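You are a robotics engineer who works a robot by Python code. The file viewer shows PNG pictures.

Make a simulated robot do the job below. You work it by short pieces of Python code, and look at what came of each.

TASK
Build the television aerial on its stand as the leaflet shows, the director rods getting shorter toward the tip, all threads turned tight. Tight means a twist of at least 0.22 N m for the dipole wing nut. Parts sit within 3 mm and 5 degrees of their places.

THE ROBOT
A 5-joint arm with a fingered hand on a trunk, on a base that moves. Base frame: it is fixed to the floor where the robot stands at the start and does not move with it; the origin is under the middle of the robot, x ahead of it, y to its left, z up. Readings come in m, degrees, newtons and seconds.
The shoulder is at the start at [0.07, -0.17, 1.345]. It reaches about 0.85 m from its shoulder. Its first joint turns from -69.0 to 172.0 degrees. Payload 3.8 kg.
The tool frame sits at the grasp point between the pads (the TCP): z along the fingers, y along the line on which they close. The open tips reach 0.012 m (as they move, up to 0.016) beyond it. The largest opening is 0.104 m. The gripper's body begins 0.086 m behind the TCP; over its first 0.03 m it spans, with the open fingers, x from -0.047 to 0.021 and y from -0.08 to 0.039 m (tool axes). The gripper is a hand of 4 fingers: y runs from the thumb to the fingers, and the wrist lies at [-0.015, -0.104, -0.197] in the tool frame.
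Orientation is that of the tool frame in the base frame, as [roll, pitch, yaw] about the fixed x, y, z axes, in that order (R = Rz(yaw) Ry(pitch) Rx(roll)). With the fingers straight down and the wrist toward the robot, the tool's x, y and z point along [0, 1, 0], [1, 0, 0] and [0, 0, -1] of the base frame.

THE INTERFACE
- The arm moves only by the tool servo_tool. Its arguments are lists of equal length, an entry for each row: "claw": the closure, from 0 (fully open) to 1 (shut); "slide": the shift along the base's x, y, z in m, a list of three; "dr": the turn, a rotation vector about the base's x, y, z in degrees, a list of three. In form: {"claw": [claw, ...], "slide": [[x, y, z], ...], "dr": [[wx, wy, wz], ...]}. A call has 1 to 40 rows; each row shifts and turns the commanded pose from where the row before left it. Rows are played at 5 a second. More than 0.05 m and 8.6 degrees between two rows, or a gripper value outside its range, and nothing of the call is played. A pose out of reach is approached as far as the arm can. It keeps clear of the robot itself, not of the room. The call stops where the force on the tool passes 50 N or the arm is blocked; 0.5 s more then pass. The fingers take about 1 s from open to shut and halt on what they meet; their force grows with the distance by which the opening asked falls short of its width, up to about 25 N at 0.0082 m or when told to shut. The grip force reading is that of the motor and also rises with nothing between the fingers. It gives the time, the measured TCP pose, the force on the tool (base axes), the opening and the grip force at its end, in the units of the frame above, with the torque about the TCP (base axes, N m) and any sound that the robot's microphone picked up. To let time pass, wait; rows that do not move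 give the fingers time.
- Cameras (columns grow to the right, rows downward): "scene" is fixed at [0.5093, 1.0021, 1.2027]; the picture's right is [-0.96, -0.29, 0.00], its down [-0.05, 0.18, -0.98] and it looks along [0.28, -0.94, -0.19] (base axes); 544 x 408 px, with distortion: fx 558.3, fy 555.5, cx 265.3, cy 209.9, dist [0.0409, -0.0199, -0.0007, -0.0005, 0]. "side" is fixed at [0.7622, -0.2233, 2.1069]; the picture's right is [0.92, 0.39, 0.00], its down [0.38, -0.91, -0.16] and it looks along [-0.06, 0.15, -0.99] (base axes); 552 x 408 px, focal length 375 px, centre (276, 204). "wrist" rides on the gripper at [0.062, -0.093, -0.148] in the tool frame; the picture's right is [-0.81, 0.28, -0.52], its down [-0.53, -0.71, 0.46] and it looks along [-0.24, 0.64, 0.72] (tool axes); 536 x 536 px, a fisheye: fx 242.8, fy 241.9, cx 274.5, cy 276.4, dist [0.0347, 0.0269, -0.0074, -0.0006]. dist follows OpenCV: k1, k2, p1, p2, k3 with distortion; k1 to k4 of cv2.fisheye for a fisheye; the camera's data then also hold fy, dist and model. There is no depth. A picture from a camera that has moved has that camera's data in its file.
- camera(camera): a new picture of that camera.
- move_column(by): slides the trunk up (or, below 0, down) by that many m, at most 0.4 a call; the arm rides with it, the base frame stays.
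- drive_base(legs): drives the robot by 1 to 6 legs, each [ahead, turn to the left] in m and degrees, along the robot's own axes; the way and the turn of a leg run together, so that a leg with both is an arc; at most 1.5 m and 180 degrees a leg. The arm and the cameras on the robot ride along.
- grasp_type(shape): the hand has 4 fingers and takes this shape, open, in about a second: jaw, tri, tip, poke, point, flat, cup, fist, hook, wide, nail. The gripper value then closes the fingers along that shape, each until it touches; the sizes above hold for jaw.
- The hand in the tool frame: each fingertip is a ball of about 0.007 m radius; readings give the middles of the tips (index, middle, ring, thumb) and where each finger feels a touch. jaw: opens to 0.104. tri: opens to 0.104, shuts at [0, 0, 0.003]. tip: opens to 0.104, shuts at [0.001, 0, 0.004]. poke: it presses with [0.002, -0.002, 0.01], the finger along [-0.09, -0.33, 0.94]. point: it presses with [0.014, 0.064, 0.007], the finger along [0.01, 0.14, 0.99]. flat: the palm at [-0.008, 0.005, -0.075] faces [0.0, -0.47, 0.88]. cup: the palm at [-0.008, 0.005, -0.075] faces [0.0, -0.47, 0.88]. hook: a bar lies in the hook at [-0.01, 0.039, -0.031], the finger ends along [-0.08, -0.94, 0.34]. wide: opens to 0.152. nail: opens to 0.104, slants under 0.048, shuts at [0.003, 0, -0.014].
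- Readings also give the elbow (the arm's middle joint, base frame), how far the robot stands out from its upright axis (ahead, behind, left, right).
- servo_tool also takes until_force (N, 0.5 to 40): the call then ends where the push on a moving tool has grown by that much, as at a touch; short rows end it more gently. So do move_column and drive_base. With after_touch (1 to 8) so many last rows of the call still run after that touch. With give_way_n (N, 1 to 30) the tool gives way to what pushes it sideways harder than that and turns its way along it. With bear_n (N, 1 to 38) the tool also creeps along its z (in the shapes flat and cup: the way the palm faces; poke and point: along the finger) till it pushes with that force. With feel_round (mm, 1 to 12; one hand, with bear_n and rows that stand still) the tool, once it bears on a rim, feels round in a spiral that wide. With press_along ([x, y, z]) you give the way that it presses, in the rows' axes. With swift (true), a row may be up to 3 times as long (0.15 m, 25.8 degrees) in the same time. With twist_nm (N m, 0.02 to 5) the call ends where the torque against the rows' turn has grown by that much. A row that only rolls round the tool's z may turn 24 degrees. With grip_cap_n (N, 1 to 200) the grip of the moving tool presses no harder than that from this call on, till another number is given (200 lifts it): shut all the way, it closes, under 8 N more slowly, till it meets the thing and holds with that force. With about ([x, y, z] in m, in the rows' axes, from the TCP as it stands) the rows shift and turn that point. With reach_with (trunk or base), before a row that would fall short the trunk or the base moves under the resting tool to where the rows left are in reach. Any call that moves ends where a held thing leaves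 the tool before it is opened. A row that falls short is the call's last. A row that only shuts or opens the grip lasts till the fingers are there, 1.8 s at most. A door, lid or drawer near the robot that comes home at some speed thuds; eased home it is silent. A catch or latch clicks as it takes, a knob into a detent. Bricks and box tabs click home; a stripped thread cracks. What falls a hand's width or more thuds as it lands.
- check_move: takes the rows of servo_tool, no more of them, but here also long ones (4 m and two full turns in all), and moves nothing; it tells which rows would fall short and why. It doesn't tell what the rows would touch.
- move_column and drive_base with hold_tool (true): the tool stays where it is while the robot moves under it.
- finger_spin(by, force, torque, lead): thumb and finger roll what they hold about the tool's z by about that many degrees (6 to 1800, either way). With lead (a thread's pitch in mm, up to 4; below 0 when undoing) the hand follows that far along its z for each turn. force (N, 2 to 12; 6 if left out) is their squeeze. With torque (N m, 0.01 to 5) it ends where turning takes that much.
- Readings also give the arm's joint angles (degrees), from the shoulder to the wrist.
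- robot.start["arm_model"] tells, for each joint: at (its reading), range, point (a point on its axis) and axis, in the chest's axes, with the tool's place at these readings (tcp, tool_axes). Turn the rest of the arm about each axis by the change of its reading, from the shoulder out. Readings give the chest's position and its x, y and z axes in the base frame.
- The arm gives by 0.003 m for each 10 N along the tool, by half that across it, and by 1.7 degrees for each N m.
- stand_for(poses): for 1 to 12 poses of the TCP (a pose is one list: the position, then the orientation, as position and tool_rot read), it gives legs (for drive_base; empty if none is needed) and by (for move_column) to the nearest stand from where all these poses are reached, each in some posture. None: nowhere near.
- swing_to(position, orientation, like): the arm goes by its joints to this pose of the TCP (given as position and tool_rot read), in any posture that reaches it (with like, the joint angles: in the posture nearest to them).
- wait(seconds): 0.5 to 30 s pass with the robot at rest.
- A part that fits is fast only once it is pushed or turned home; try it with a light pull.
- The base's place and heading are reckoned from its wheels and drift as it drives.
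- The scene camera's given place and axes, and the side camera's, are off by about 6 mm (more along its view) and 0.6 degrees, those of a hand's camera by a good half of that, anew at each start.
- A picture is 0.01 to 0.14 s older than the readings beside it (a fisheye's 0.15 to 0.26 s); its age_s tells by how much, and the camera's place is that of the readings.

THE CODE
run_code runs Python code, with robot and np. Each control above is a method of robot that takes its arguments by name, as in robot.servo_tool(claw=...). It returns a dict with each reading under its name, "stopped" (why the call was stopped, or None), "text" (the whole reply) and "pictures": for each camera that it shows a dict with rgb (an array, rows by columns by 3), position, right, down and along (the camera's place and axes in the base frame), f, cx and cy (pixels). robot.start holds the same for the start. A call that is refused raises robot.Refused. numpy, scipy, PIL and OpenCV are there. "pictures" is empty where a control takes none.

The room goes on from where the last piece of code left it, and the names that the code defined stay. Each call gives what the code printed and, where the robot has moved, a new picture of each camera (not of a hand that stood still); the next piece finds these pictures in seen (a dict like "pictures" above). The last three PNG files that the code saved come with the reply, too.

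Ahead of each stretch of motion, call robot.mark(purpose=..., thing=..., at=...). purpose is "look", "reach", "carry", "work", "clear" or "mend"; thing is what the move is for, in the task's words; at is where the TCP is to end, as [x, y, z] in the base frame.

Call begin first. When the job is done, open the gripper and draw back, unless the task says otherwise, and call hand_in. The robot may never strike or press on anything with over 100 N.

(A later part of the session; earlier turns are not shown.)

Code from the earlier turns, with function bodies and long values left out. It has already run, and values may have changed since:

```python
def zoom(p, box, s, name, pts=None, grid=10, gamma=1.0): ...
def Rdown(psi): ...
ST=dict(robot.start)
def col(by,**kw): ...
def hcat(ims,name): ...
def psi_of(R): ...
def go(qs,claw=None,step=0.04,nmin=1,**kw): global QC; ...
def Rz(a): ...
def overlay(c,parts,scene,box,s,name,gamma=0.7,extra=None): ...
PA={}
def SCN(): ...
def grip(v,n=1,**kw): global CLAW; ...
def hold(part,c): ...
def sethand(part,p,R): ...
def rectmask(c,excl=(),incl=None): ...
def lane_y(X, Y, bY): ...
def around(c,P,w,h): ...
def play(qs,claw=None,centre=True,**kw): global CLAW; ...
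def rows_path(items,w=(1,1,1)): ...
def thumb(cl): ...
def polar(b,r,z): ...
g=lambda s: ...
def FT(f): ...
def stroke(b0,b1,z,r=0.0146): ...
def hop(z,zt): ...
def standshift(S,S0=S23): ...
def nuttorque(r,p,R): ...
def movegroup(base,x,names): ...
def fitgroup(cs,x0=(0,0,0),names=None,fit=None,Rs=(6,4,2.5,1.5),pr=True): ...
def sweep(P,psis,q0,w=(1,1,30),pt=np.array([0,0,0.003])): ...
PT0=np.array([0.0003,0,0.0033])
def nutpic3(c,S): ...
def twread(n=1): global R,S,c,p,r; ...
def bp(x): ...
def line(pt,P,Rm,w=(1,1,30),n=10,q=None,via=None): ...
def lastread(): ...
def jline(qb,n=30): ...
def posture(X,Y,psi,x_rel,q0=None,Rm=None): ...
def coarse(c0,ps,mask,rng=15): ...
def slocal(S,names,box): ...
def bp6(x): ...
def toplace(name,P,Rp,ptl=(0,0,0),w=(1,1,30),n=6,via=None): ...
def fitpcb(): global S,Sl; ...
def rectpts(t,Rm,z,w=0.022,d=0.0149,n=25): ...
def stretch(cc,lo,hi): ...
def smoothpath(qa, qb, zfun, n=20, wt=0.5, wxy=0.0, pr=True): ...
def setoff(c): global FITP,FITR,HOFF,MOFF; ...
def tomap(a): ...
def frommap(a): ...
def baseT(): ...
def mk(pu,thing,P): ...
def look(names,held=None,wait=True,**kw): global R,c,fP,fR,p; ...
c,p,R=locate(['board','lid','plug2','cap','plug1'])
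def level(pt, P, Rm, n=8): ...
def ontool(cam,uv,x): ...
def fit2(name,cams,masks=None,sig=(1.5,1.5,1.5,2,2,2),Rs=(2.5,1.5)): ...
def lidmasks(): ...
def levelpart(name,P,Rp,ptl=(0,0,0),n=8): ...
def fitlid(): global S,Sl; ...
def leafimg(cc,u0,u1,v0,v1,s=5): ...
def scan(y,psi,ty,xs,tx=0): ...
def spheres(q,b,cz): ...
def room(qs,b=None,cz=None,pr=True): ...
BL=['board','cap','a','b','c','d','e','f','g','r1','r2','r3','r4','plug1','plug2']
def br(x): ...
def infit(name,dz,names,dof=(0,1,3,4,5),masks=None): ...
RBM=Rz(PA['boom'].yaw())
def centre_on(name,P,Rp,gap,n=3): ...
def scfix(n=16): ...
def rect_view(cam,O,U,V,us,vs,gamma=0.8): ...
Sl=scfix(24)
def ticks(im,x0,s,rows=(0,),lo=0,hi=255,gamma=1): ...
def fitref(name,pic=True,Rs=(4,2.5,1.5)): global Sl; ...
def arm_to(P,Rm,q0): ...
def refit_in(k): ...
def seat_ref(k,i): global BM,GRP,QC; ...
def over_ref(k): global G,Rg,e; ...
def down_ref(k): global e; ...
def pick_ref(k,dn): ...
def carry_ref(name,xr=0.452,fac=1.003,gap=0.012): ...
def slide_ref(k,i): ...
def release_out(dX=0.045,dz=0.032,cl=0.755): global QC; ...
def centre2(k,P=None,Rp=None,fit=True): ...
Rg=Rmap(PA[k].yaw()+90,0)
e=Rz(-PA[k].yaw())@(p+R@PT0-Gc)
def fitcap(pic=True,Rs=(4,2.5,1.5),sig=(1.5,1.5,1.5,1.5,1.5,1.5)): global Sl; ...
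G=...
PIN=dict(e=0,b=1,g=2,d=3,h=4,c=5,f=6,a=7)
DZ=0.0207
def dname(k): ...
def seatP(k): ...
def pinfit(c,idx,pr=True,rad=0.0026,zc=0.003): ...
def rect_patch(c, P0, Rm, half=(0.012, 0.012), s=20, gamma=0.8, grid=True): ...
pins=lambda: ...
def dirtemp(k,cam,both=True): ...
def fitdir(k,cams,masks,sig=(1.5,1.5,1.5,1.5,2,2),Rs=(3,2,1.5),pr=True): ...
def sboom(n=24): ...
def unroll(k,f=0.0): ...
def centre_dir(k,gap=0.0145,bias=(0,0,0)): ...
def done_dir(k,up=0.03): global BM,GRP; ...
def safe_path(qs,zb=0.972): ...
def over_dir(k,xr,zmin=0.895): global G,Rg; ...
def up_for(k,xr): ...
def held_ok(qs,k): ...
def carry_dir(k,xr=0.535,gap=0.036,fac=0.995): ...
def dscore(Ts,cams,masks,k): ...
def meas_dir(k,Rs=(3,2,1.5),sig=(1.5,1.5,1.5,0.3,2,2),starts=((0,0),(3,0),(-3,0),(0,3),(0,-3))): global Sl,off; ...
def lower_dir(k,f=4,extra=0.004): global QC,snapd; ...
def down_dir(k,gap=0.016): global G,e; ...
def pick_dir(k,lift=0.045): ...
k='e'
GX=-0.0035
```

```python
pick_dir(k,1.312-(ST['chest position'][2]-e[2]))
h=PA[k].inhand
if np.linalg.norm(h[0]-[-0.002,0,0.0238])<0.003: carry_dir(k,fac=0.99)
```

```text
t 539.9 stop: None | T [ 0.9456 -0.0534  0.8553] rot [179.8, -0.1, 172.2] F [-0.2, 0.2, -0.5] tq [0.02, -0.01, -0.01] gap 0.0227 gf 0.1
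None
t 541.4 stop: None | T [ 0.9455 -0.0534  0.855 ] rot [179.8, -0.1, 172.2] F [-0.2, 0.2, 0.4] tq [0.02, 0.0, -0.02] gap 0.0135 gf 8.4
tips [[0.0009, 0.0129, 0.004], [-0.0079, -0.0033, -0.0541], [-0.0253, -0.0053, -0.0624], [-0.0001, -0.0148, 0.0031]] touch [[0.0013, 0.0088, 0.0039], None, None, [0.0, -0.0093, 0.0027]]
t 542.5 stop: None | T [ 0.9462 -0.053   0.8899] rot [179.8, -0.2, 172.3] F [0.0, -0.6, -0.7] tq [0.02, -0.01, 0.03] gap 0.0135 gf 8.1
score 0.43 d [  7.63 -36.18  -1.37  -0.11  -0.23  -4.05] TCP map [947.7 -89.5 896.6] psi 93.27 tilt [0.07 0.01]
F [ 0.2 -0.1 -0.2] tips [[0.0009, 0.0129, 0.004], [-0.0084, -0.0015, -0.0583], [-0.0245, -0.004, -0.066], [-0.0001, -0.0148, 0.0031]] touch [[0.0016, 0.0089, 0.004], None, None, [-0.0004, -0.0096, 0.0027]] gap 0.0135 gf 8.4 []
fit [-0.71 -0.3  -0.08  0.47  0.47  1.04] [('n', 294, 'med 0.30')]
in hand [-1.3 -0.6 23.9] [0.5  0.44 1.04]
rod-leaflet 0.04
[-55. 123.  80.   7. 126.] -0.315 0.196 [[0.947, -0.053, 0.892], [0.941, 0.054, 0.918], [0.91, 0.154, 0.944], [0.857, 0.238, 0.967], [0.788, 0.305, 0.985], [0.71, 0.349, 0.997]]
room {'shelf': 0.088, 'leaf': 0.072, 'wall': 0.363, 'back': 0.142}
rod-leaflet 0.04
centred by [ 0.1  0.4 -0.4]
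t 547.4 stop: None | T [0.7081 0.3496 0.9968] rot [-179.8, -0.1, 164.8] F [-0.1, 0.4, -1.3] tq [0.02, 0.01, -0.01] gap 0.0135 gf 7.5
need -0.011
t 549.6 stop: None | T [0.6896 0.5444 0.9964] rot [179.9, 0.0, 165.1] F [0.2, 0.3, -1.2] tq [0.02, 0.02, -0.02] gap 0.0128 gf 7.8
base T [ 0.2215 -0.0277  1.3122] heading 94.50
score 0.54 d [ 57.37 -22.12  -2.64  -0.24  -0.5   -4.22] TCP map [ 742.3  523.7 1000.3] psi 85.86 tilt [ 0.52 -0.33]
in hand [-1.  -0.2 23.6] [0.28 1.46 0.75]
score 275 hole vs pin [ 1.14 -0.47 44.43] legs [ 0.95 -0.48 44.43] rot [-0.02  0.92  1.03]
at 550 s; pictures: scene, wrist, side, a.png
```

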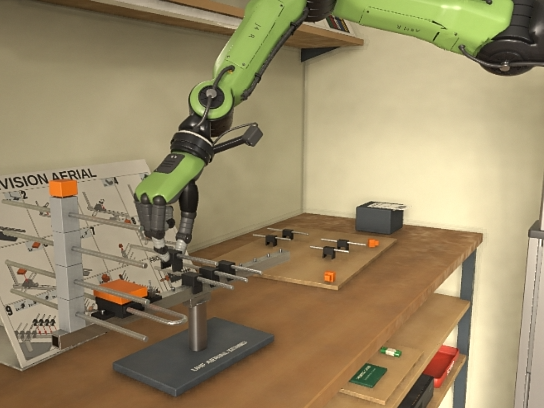

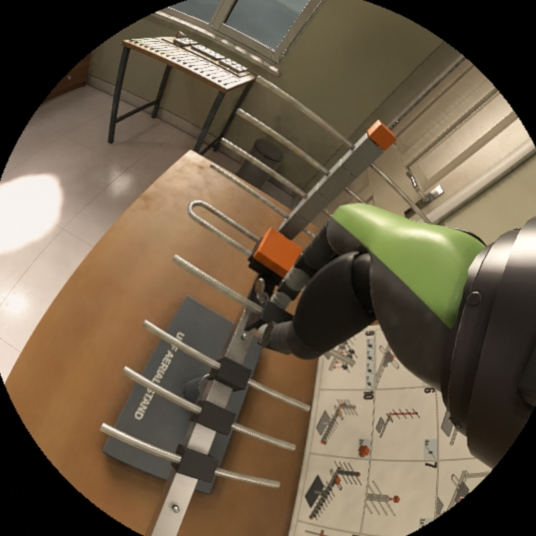

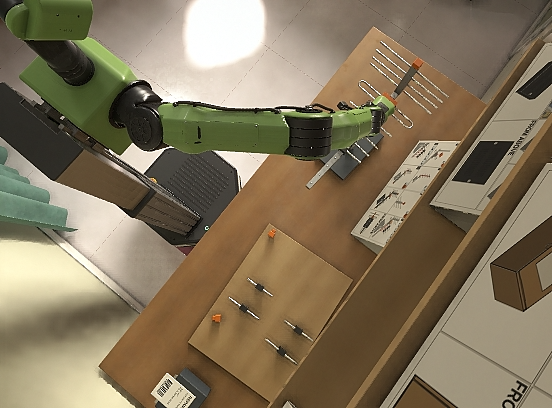

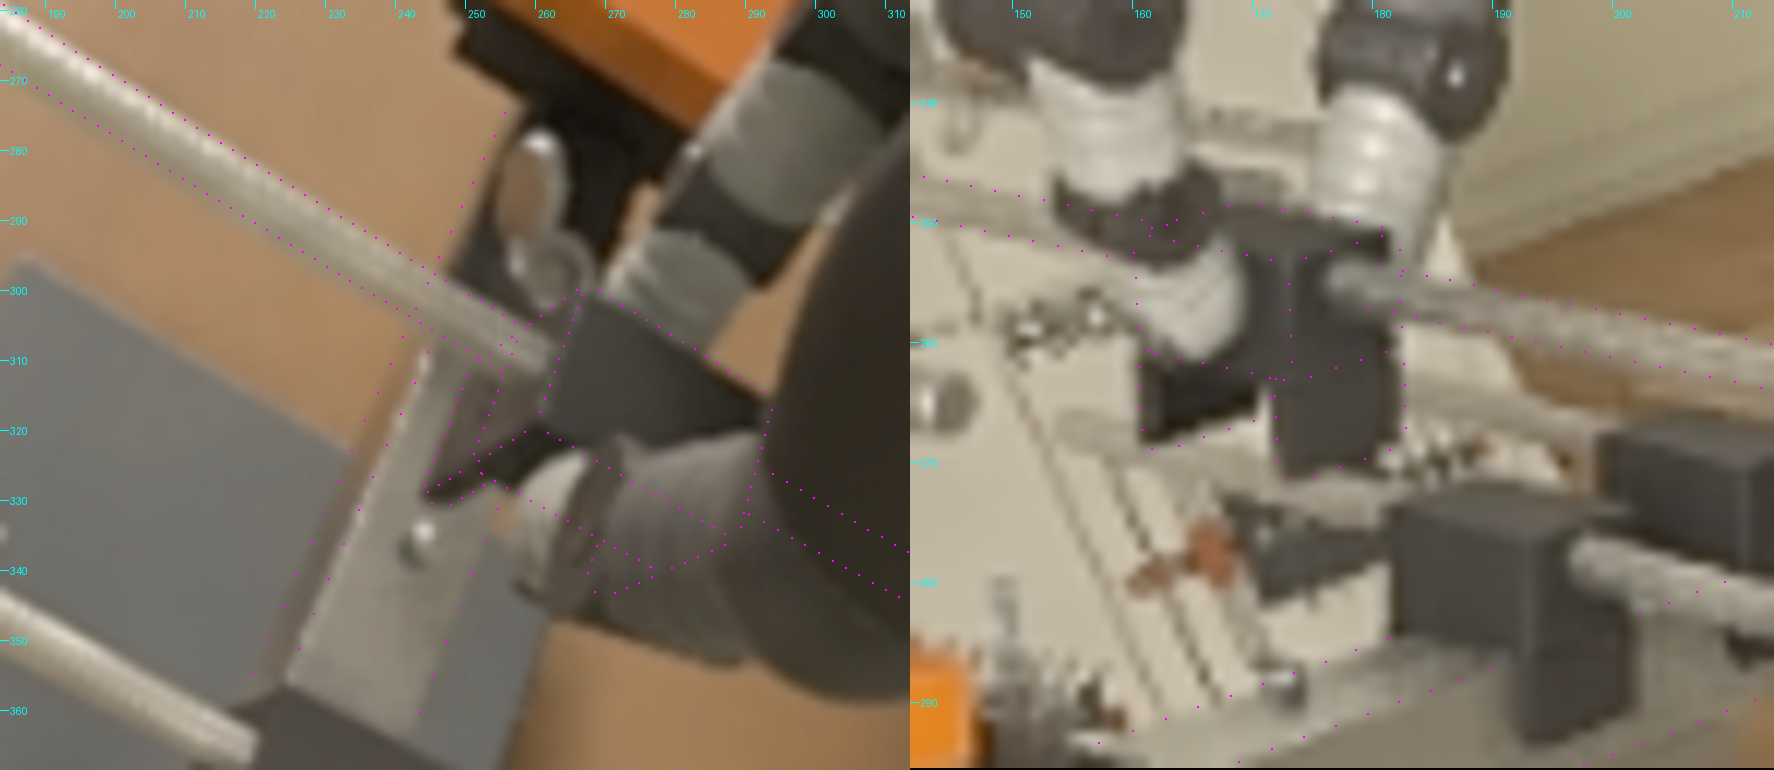

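```python
unroll(k); centre_dir(k,bias=(0.2,0,0))
zoom(Sl,(120,235,210,305),12,'b.png',gamma=0.6)
```

```text
in hand [-1.  -0.2 23.6] [0.3  1.46 0.75]
gap after 38.5 [-1.   0.8  0.7 -2.4  1.1]
t 551.0 stop: None | T [0.6887 0.5459 0.9909] rot [-179.7, 0.9, 163.9] F [-0.1, 0.7, -0.2] tq [-0.02, 0.0, 0.01] gap 0.0128 gf 7.8
t 552.0 stop: None | T [0.6885 0.5459 0.9672] rot [-179.8, 1.0, 163.9] F [-0.5, 0.1, -0.4] tq [0.05, 0.01, 0.01] gap 0.0128 gf 7.5
score 0.51 d [ 56.95 -21.81  -2.14  -0.2   -0.36  -4.24] TCP map [741.5 524.2 970.4] psi 84.75 tilt [ 1.32 -0.52]
in hand [-1.  -0.1 24.1] [0.28 1.45 0.58]
score 263 hole vs pin [ 0.48  0.1  14.1 ] legs [ 0.46  0.08 14.1 ] rot [-0.13  0.09 -0.24]
at 552 s; pictures: scene, wrist, side, a.png, b.png
```

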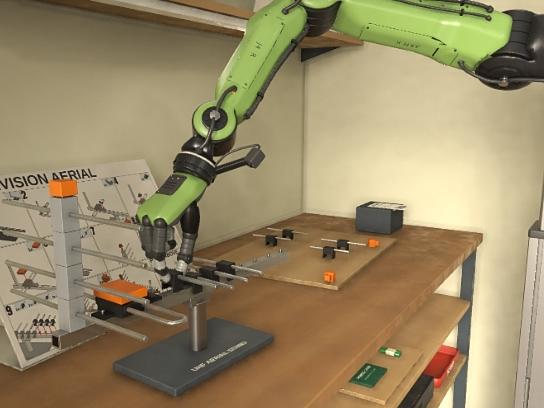

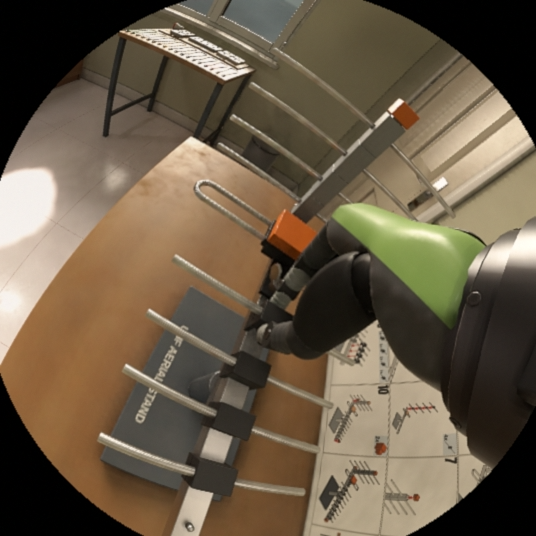

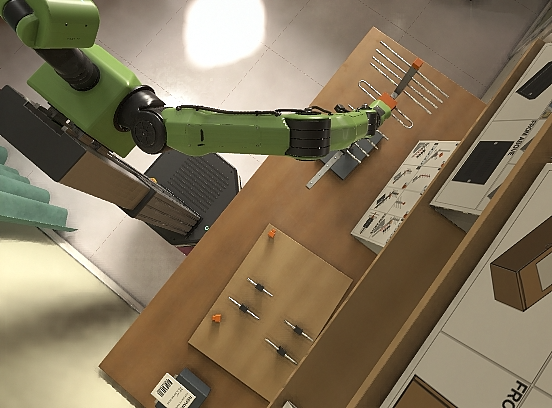

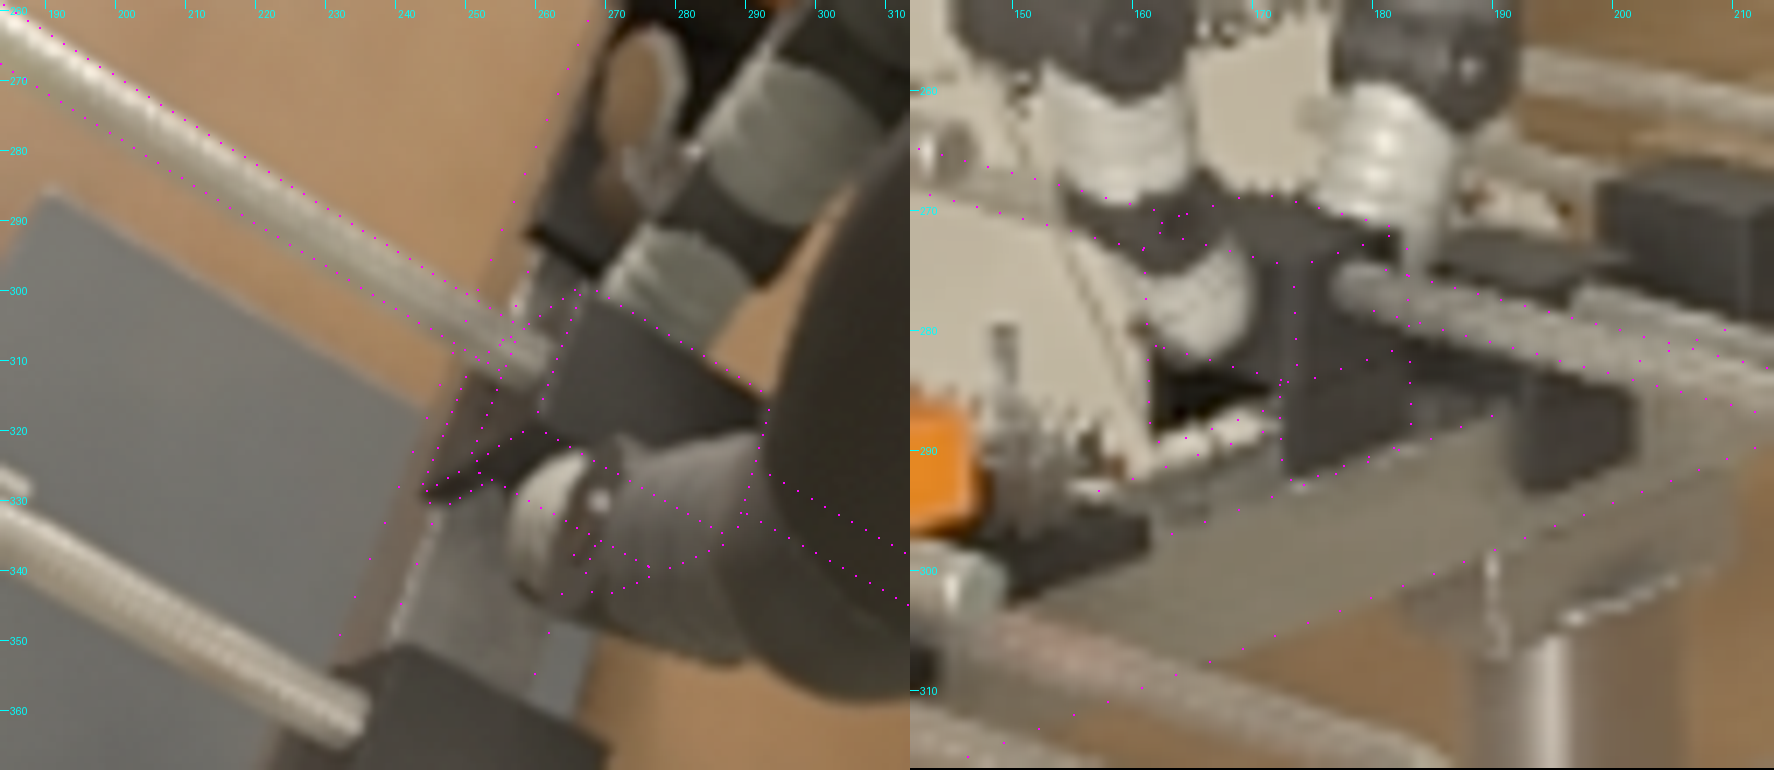

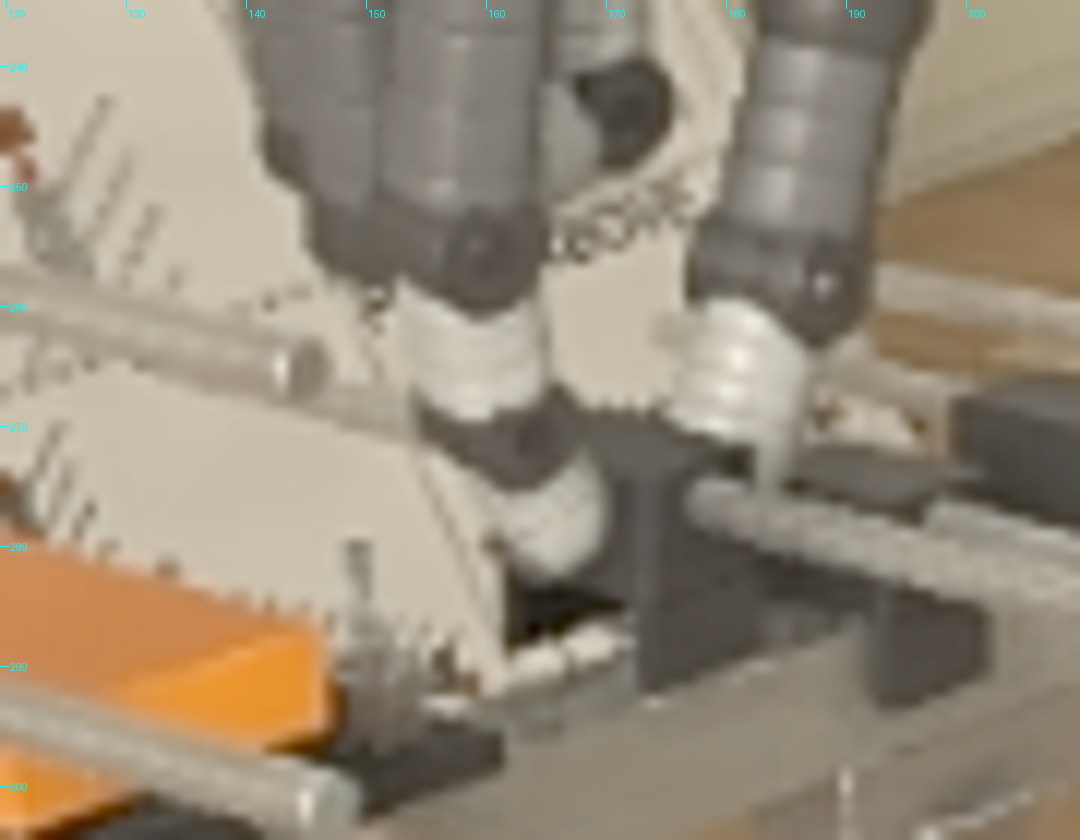

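```python
lower_dir(k)
```

```text
t 554.4 stop: the force on the tool changed by as much as was asked; the commanded pose is now the measured one | T [0.6888 0.5464 0.9517] rot [-179.7, 1.0, 163.9] F [-1.1, -1.2, 1.3] tq [-0.04, 0.02, 0.02] gap 0.0142 gf 7.9
down 15.100000000000001
F [-0.7 -1.4  1.3] tips [[0.0009, 0.0129, 0.004], [-0.0084, -0.0015, -0.0583], [-0.0245, -0.004, -0.066], [-0.0003, -0.0147, 0.0033]] touch [[0.0009, 0.0075, 0.0039], None, None, [0.0003, -0.0097, 0.0032]] gap 0.0142 gf 7.9 ['heard: snap']
score 0.52 d [ 57.71 -22.22  -1.87  -0.35  -0.36  -4.19] TCP map [741.3 524.1 957. ] psi 84.74 tilt [ 1.28 -0.58]
in hand [-0.6 -0.3 23.6] [1.28 1.7  1.69]
score 275 hole vs pin [-0.11 -0.52  1.18] legs [-0.19 -0.36  1.18] rot [0.78 0.38 0.85]
at 554 s; pictures: scene, wrist, side, a.png
```

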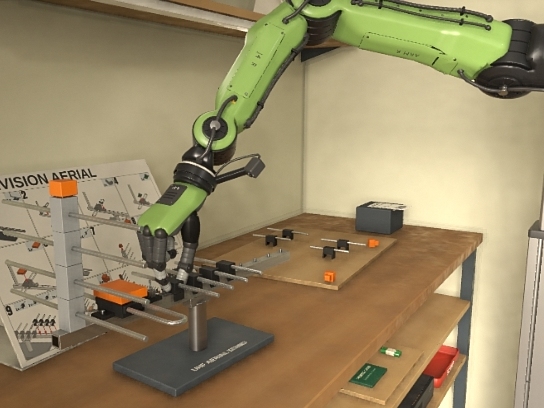

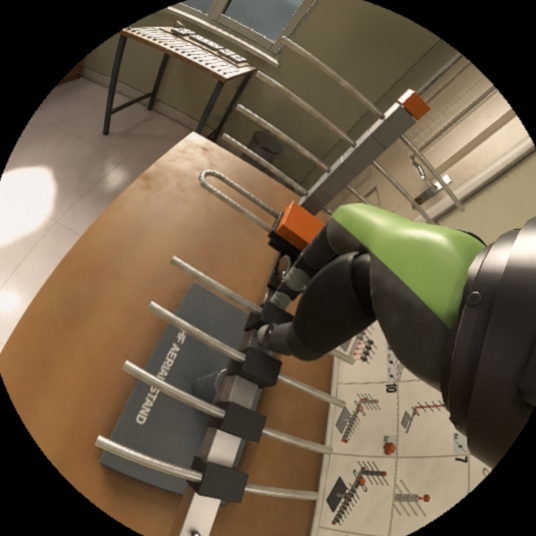

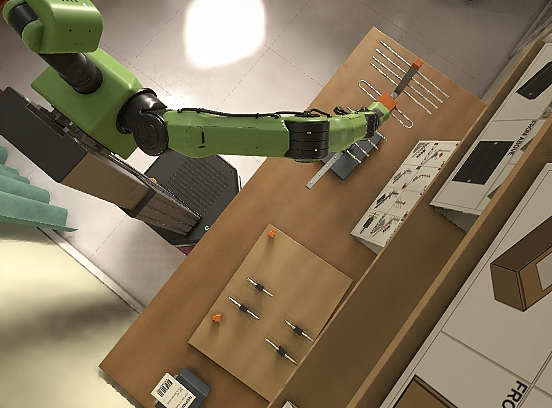

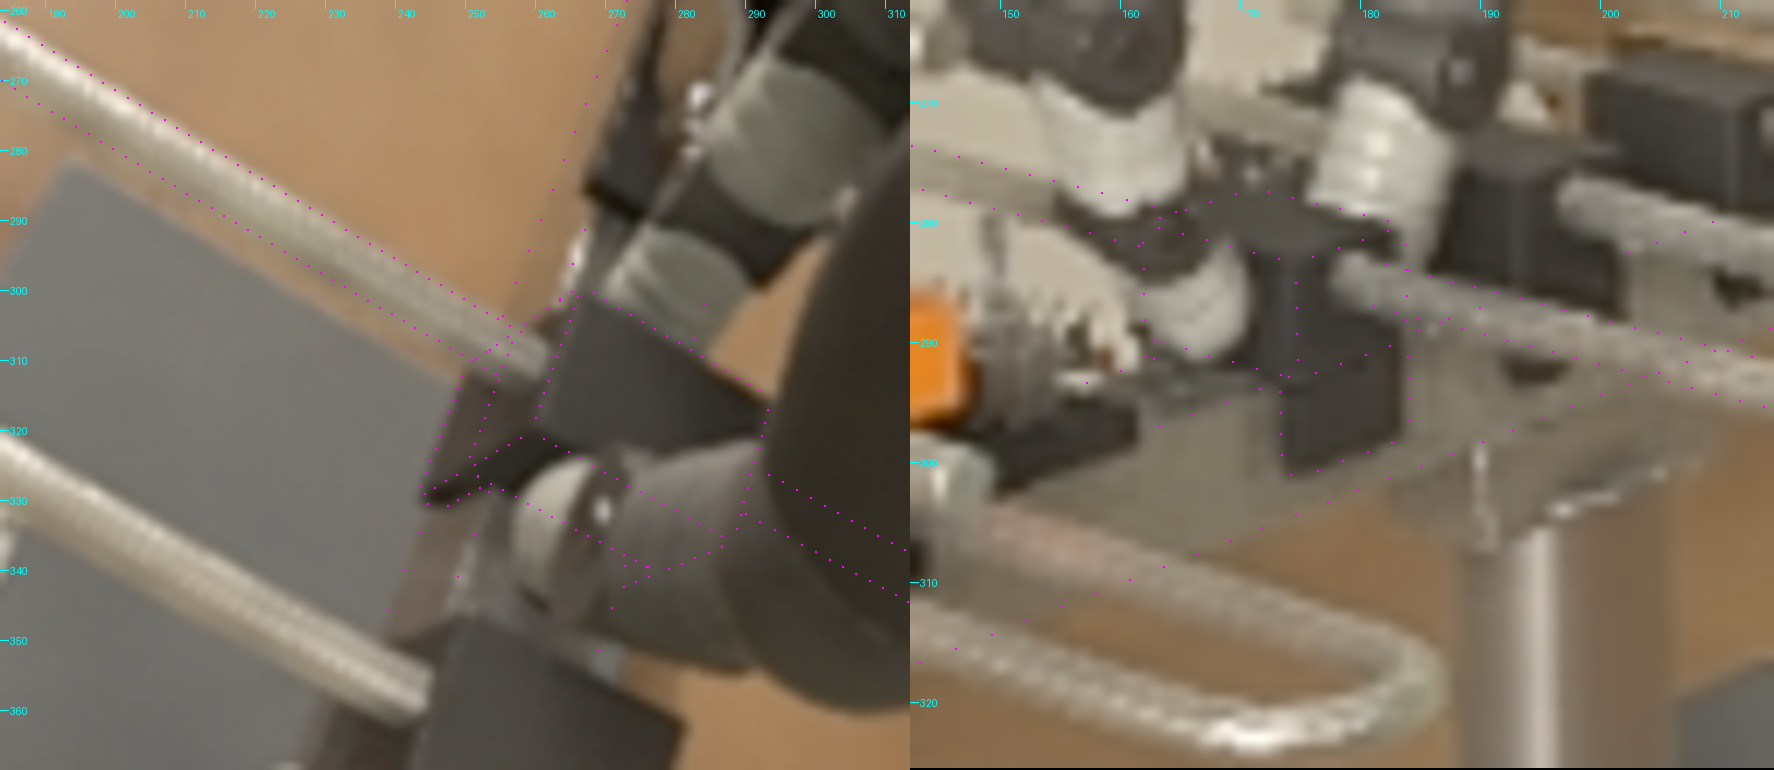

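```python
assert snapd
done_dir('e',up_for('a',0.135)); k='a'; GX=0.0; over_dir(k,0.135)
if np.abs((p+R@PT0-G)[:2]).max()<0.015: down_dir(k)
```

```text
t 555.5 stop: None | T [0.688  0.5468 0.9511] rot [-179.7, 1.0, 163.9] F [0.4, 0.8, -0.2] tq [0.02, -0.03, -0.02] gap 0.0202 gf 0.0
tips [[-0.0008, 0.0176, 0.004], [-0.007, -0.0017, -0.0549], [-0.0255, -0.0052, -0.0618], [0.0005, -0.0182, 0.0031]] touch None
t 558.1 stop: None | T [0.6896 0.5468 1.1353] rot [179.9, 0.7, 164.0] F [0.9, 1.2, -0.6] tq [0.0, 0.02, -0.01] gap 0.0208 gf 0.0
shift px (post top, stand plate, boom tip, box) [[0.06, -0.0], [-0.09, 0.04], [0.12, -0.07], [0.26, 0.18]]
t 560.3 stop: None | T [0.7065 0.3225 1.1357] rot [179.8, 0.7, 164.1] F [0.0, 0.0, -0.5] tq [0.06, 0.0, -0.03] gap 0.0208 gf 0.1
base T [ 0.2401 -0.2535  1.4555] heading 94.60
room {'shelf': 0.062, 'leaf': 0.179, 'wall': 0.273, 'back': 0.257}
[-54.  60.  66.  27.  56.] [[0.707, 0.322, 1.135], [0.766, 0.257, 1.095], [0.806, 0.181, 1.048], [0.824, 0.097, 0.996], [0.82, 0.011, 0.943], [0.792, -0.073, 0.892]]
centred by [ 0.9  0.6 -1.6]
t 564.0 stop: None | T [ 0.7897 -0.0694  0.8912] rot [-180.0, 0.0, 173.6] F [0.1, 1.0, 0.2] tq [0.03, -0.01, -0.01] gap 0.0221 gf 0.0
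score 0.52 d [  5.99 -28.83  -1.05   0.31  -0.47  -4.55] TCP map [791.1 -98.6 896.6] psi 94.15 tilt [0.39 0.16]
fit [-0.02 -1.9  -2.08] a t=[ 797.6 -104.2  835.8] rpy=[0.   0.   2.18] n 111 / 124 med 0.22 in 0.73
err [-6.8  5.6 36.8]
F [-0.3 -0.2  0. ] tips [[0.0001, 0.0179, 0.0043], [-0.0089, -0.0023, -0.0469], [-0.025, -0.007, -0.0554], [-0.0001, -0.0187, 0.0032]] touch None gap 0.0221 gf 0.0 []
centred by [-0.6 -0.2  1. ]
t 565.3 stop: None | T [ 0.7989 -0.0758  0.8921] rot [-179.9, -0.6, 171.9] F [-0.5, 0.8, -0.1] tq [0.01, -0.04, -0.03] gap 0.0221 gf 0.0
t 566.2 stop: None | T [ 0.7979 -0.0758  0.8707] rot [-180.0, -0.6, 171.9] F [0.4, -1.4, 0.5] tq [0.06, -0.02, 0.0] gap 0.0221 gf 0.0
score 0.43 d [  3.65 -28.14  -1.92   0.1   -0.27  -4.64] TCP map [ 798.5 -104.   875.8] psi 92.27 tilt [-0.22 -0.01]
err [ 0.6  0.1 16. ] dpsi 0.08
at 567 s; pictures: scene, wrist, side, a.png
```

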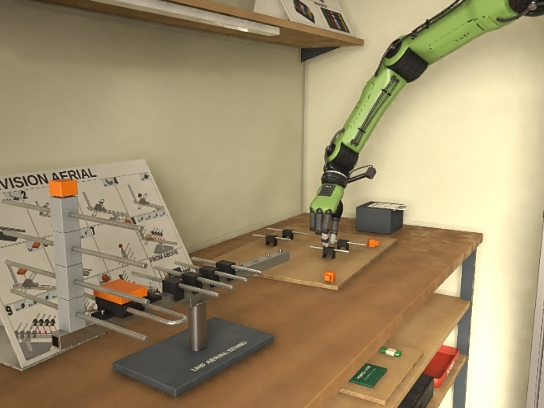

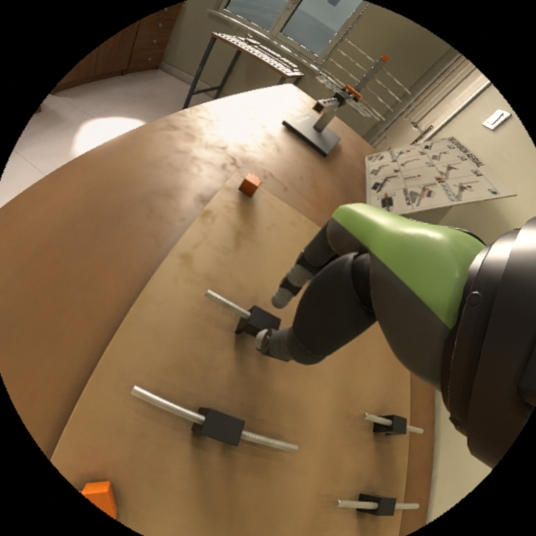

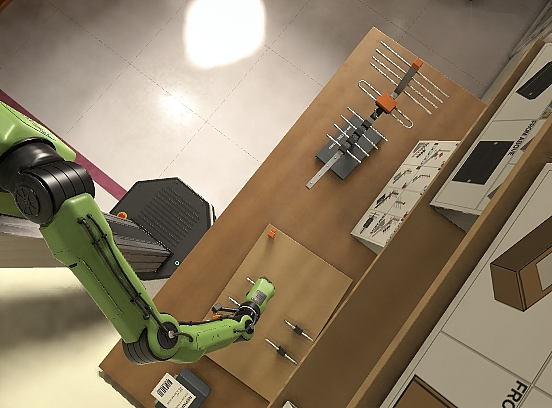

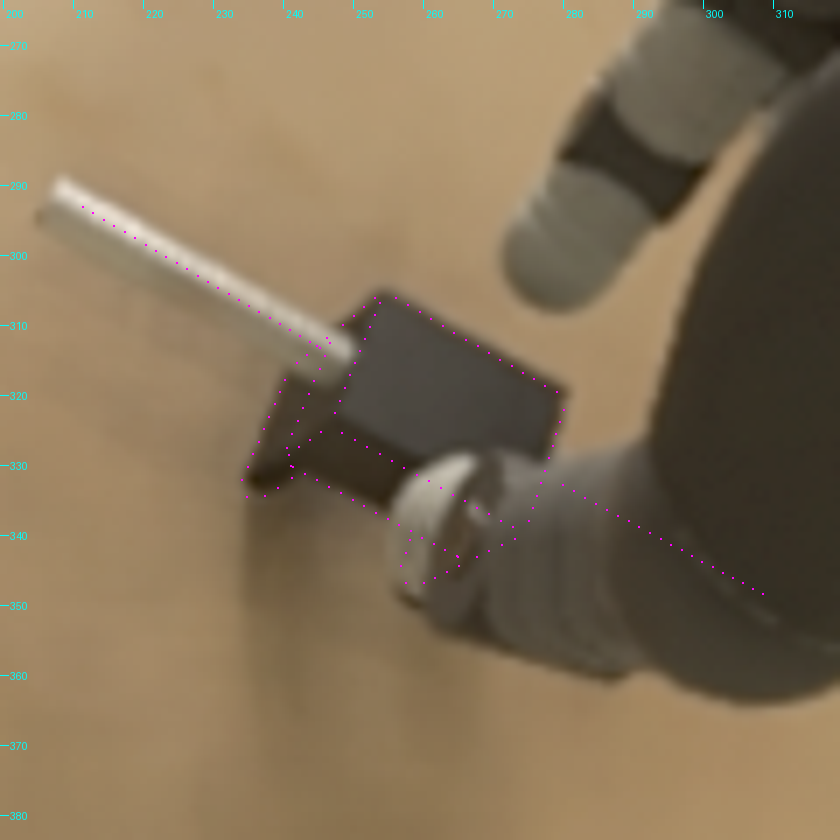

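```python
def xr_now(k):
    P=seatP(k); x=lane_y(P[0],P[1],baseT()[1])[0]; print('x_rel now',round(x,3)); return x
pick_dir(k,0.04)
h=PA[k].inhand; x=xr_now(k)
if np.linalg.norm(h[0]-[0.0005,0,0.0235])<0.003: carry_dir(k,xr=x if x<0.565 else 0.535)
```

```text
t 568.4 stop: None | T [ 0.7991 -0.074   0.8556] rot [-180.0, -0.6, 171.9] F [-1.5, -0.6, -0.1] tq [0.0, -0.02, -0.03] gap 0.0221 gf 0.1
None
t 569.6 stop: None | T [ 0.7991 -0.0741  0.8558] rot [-180.0, -0.6, 171.9] F [0.1, -0.2, -0.3] tq [0.0, -0.01, -0.02] gap 0.0152 gf 8.2
tips [[0.0016, 0.0134, 0.0042], [-0.009, -0.0028, -0.0527], [-0.0245, -0.0067, -0.0612], [-0.0007, -0.0149, 0.0035]] touch [[-0.0003, 0.0074, 0.0043], None, None, [-0.0008, -0.0095, 0.003]]
t 570.8 stop: None | T [ 0.7983 -0.0759  0.8954] rot [-180.0, -0.7, 171.8] F [-0.5, 0.6, 0.3] tq [-0.01, 0.01, 0.01] gap 0.0148 gf 8.4
score 0.51 d [  4.2  -28.71  -0.75   0.04  -0.3   -4.58] TCP map [ 798.5 -104.   900.8] psi 92.39 tilt [-0.37 -0.1 ]
F [ 0.3  0.1 -0.3] tips [[0.0016, 0.0134, 0.0042], [-0.008, -0.002, -0.0584], [-0.0253, -0.0045, -0.0654], [-0.0007, -0.0149, 0.0035]] touch [[0.0013, 0.0082, 0.004], None, None, [-0.0003, -0.0092, 0.003]] gap 0.0148 gf 7.0 []
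fit [-0.83 -0.03 -1.21  0.08 -0.26  2.04] [('n', 204, 'med 0.30')]
in hand [ 1.6 -0.5 25. ] [ 0.05 -0.27  2.04]
x_rel now 0.492
rod-leaflet 0.198
[-54. 116.  90.  -3. 120.] -0.355 0.0 [[0.8, -0.076, 0.893], [0.816, 0.008, 0.938], [0.811, 0.089, 0.984], [0.788, 0.163, 1.027], [0.748, 0.227, 1.067], [0.695, 0.279, 1.102]]
room {'shelf': 0.083, 'leaf': 0.193, 'wall': 0.276, 'back': 0.272}
rod-leaflet 0.198
centred by [ 0.   0.2 -0.3]
t 574.6 stop: None | T [0.6931 0.2777 1.1036] rot [-179.9, -0.5, 165.3] F [0.3, 0.5, 0.3] tq [-0.01, 0.0, 0.03] gap 0.0147 gf 8.9
joints off plan [ 0.3286 -0.4342  0.049   0.5547 -0.5589]
need -0.115
t 576.5 stop: None | T [0.6936 0.2783 0.9882] rot [179.9, -0.2, 165.3] F [-0.6, 0.8, 0.5] tq [0.0, -0.07, -0.02] gap 0.0147 gf 8.1
score 0.50 d [ 35.21 -21.88   0.89  -0.5   -0.38  -4.61] TCP map [723.8 256.  995. ] psi 85.58 tilt [ 0.14 -0.45]
in hand [ 1.4  0.2 26.8] [-2.18  0.42  0.4 ]
score 175 hole vs pin [ 0.55 -1.53 35.92] legs [ 0.5  -2.08 35.94] rot [-2.61  0.25  0.4 ]
at 577 s; pictures: scene, wrist, side, a.png
```

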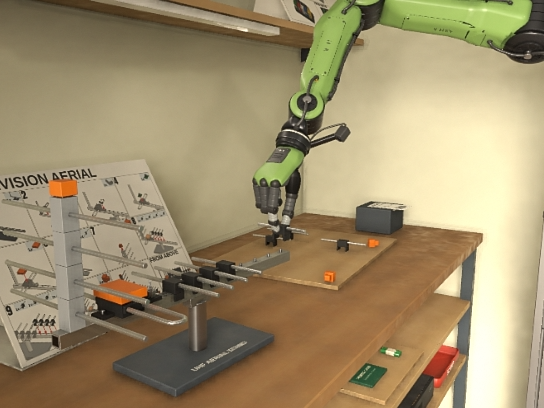

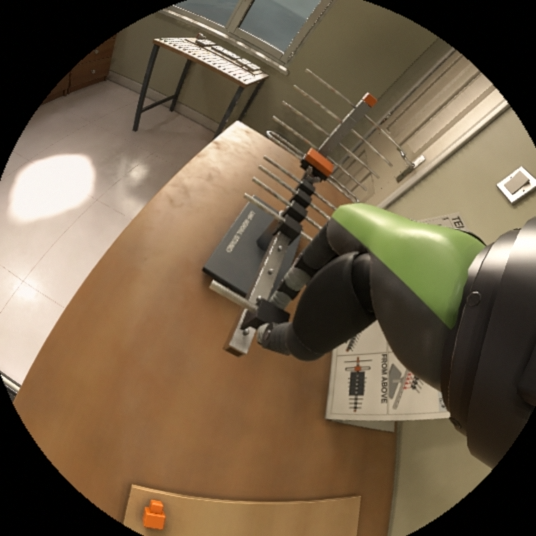

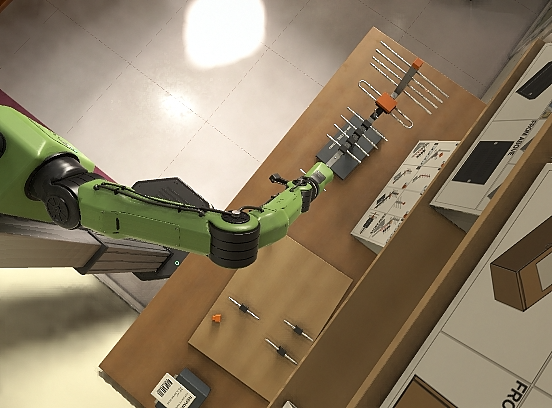

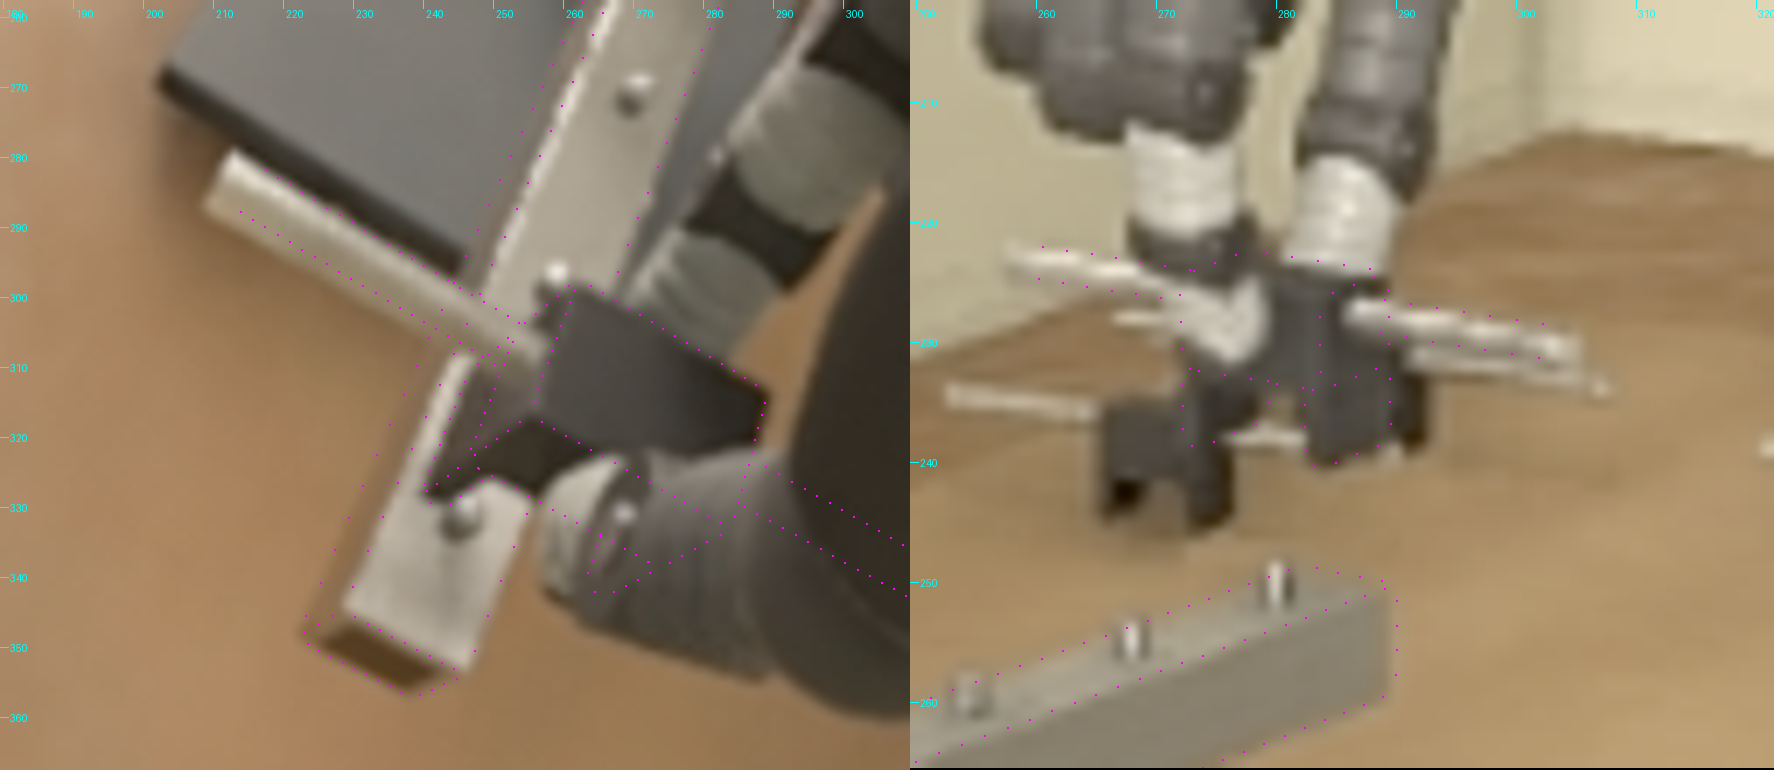

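```python
PA[k].inhand=(np.array([0.0016,-0.0003,0.0243]),Rdown(90).T@Rz(1.5)); sethand(PA[k],p,R)
meas_dir(k,sig=(1,1,0.3,0.2,1,2))
hcat([rect_patch(c,PA['boom'].w([0,(-119.6-38.05*i)*1e-3,0.002]),RBM,half=(0.012,0.022),s=12) for i in (5,6,7)],'b.png')
```

```text
in hand [ 1.4  0.2 26.8] [-2.25  0.37  0.37]
score 173 hole vs pin [ 0.55 -1.54 35.92] legs [ 0.51 -2.1  35.93] rot [-2.69  0.2   0.37]
at 577 s; pictures: a.png, b.png
```

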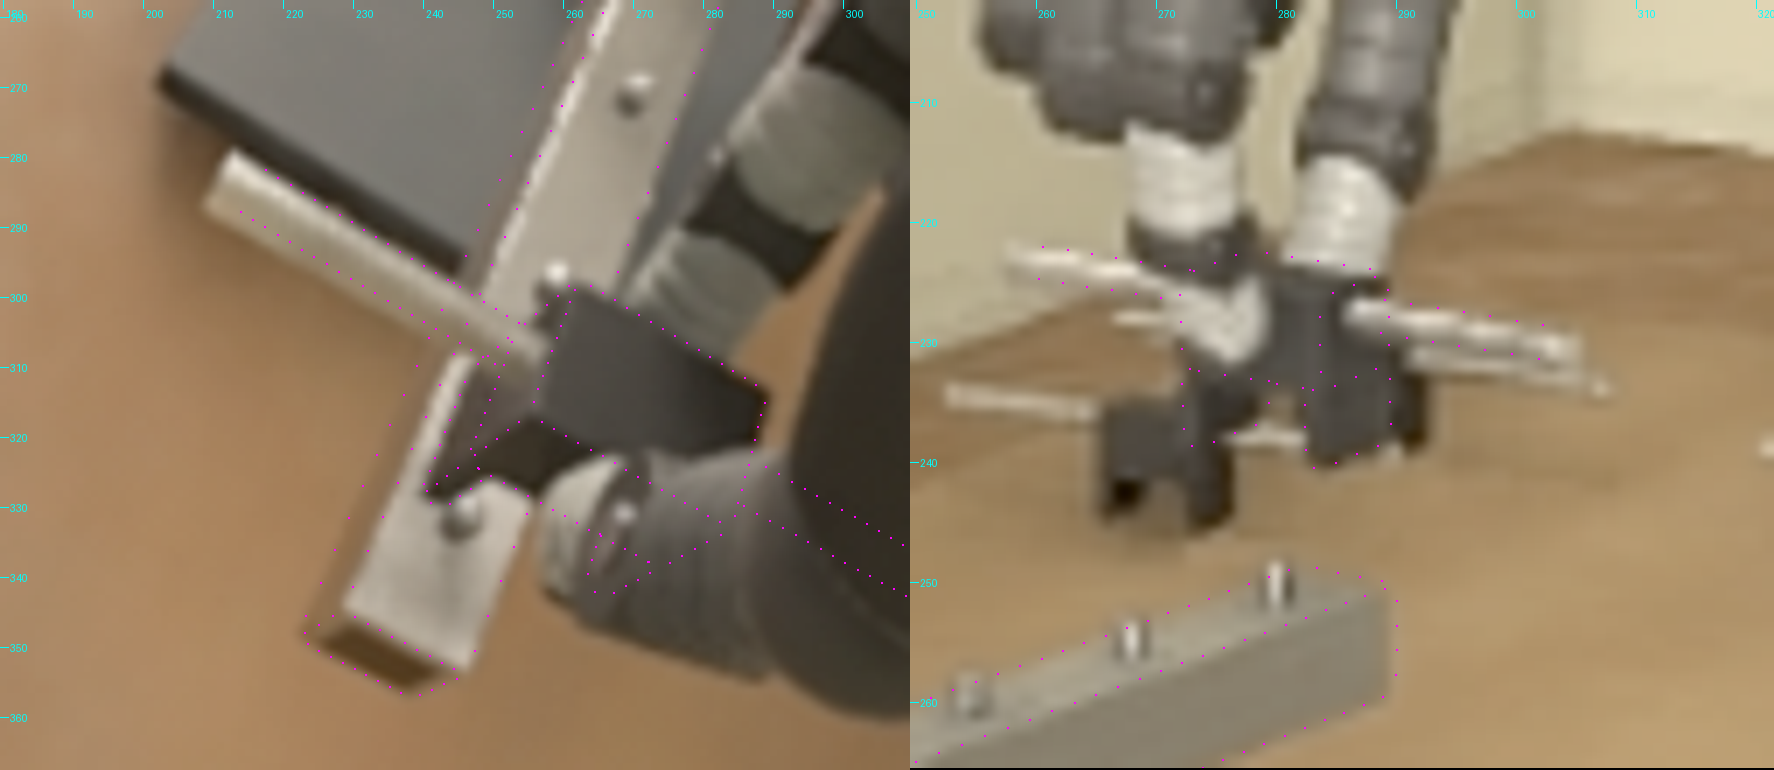

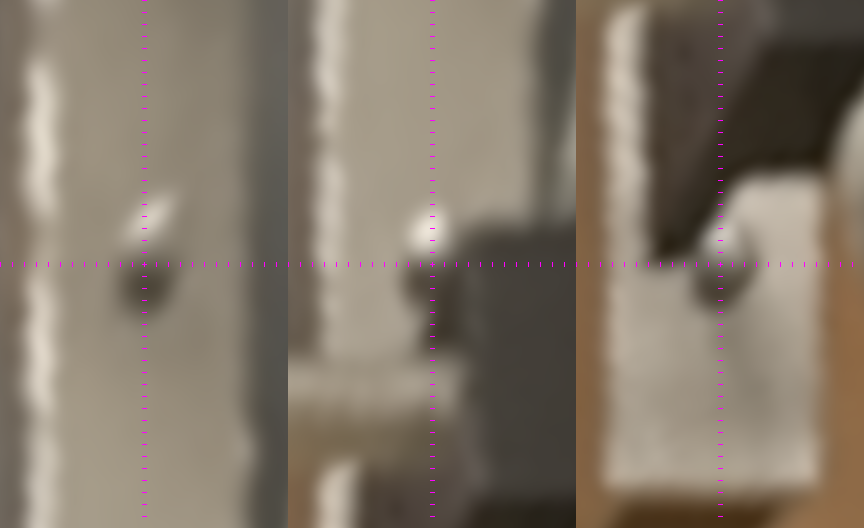

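```python
PA[k].R=Rz(0.7)@PA[k].R; unroll(k); centre_dir(k)
```

```text
in hand [ 1.4  0.8 26.8] [0.44 0.37 1.07]
gap after 34.8 [-0.5  0.7  0.3 -1.2  1.4]
t 578.0 stop: None | T [0.6916 0.2795 0.9867] rot [179.8, 0.1, 164.1] F [-0.1, -0.7, -0.5] tq [0.03, -0.01, 0.0] gap 0.0147 gf 8.3
joints off plan [ 0.2331 -0.4891  0.3832 -0.0595 -0.5766]
t 578.9 stop: None | T [0.6931 0.2797 0.9663] rot [180.0, 0.1, 164.2] F [-0.2, -0.5, -0.3] tq [0.03, -0.04, 0.0] gap 0.0147 gf 8.1
score 0.50 d [ 35.71 -21.37   1.04  -0.54  -0.23  -4.72] TCP map [722.9 257.3 974.3] psi 84.58 tilt [ 0.37 -0.58]
in hand [ 1.5  0.3 27.1] [-2.69  0.21  0.55]
score 182 hole vs pin [-0.44 -0.24 14.81] legs [-0.4  -0.91 14.83] rot [-3.23 -0.21 -0.45]
at 579 s; pictures: scene, wrist, side, a.png
```

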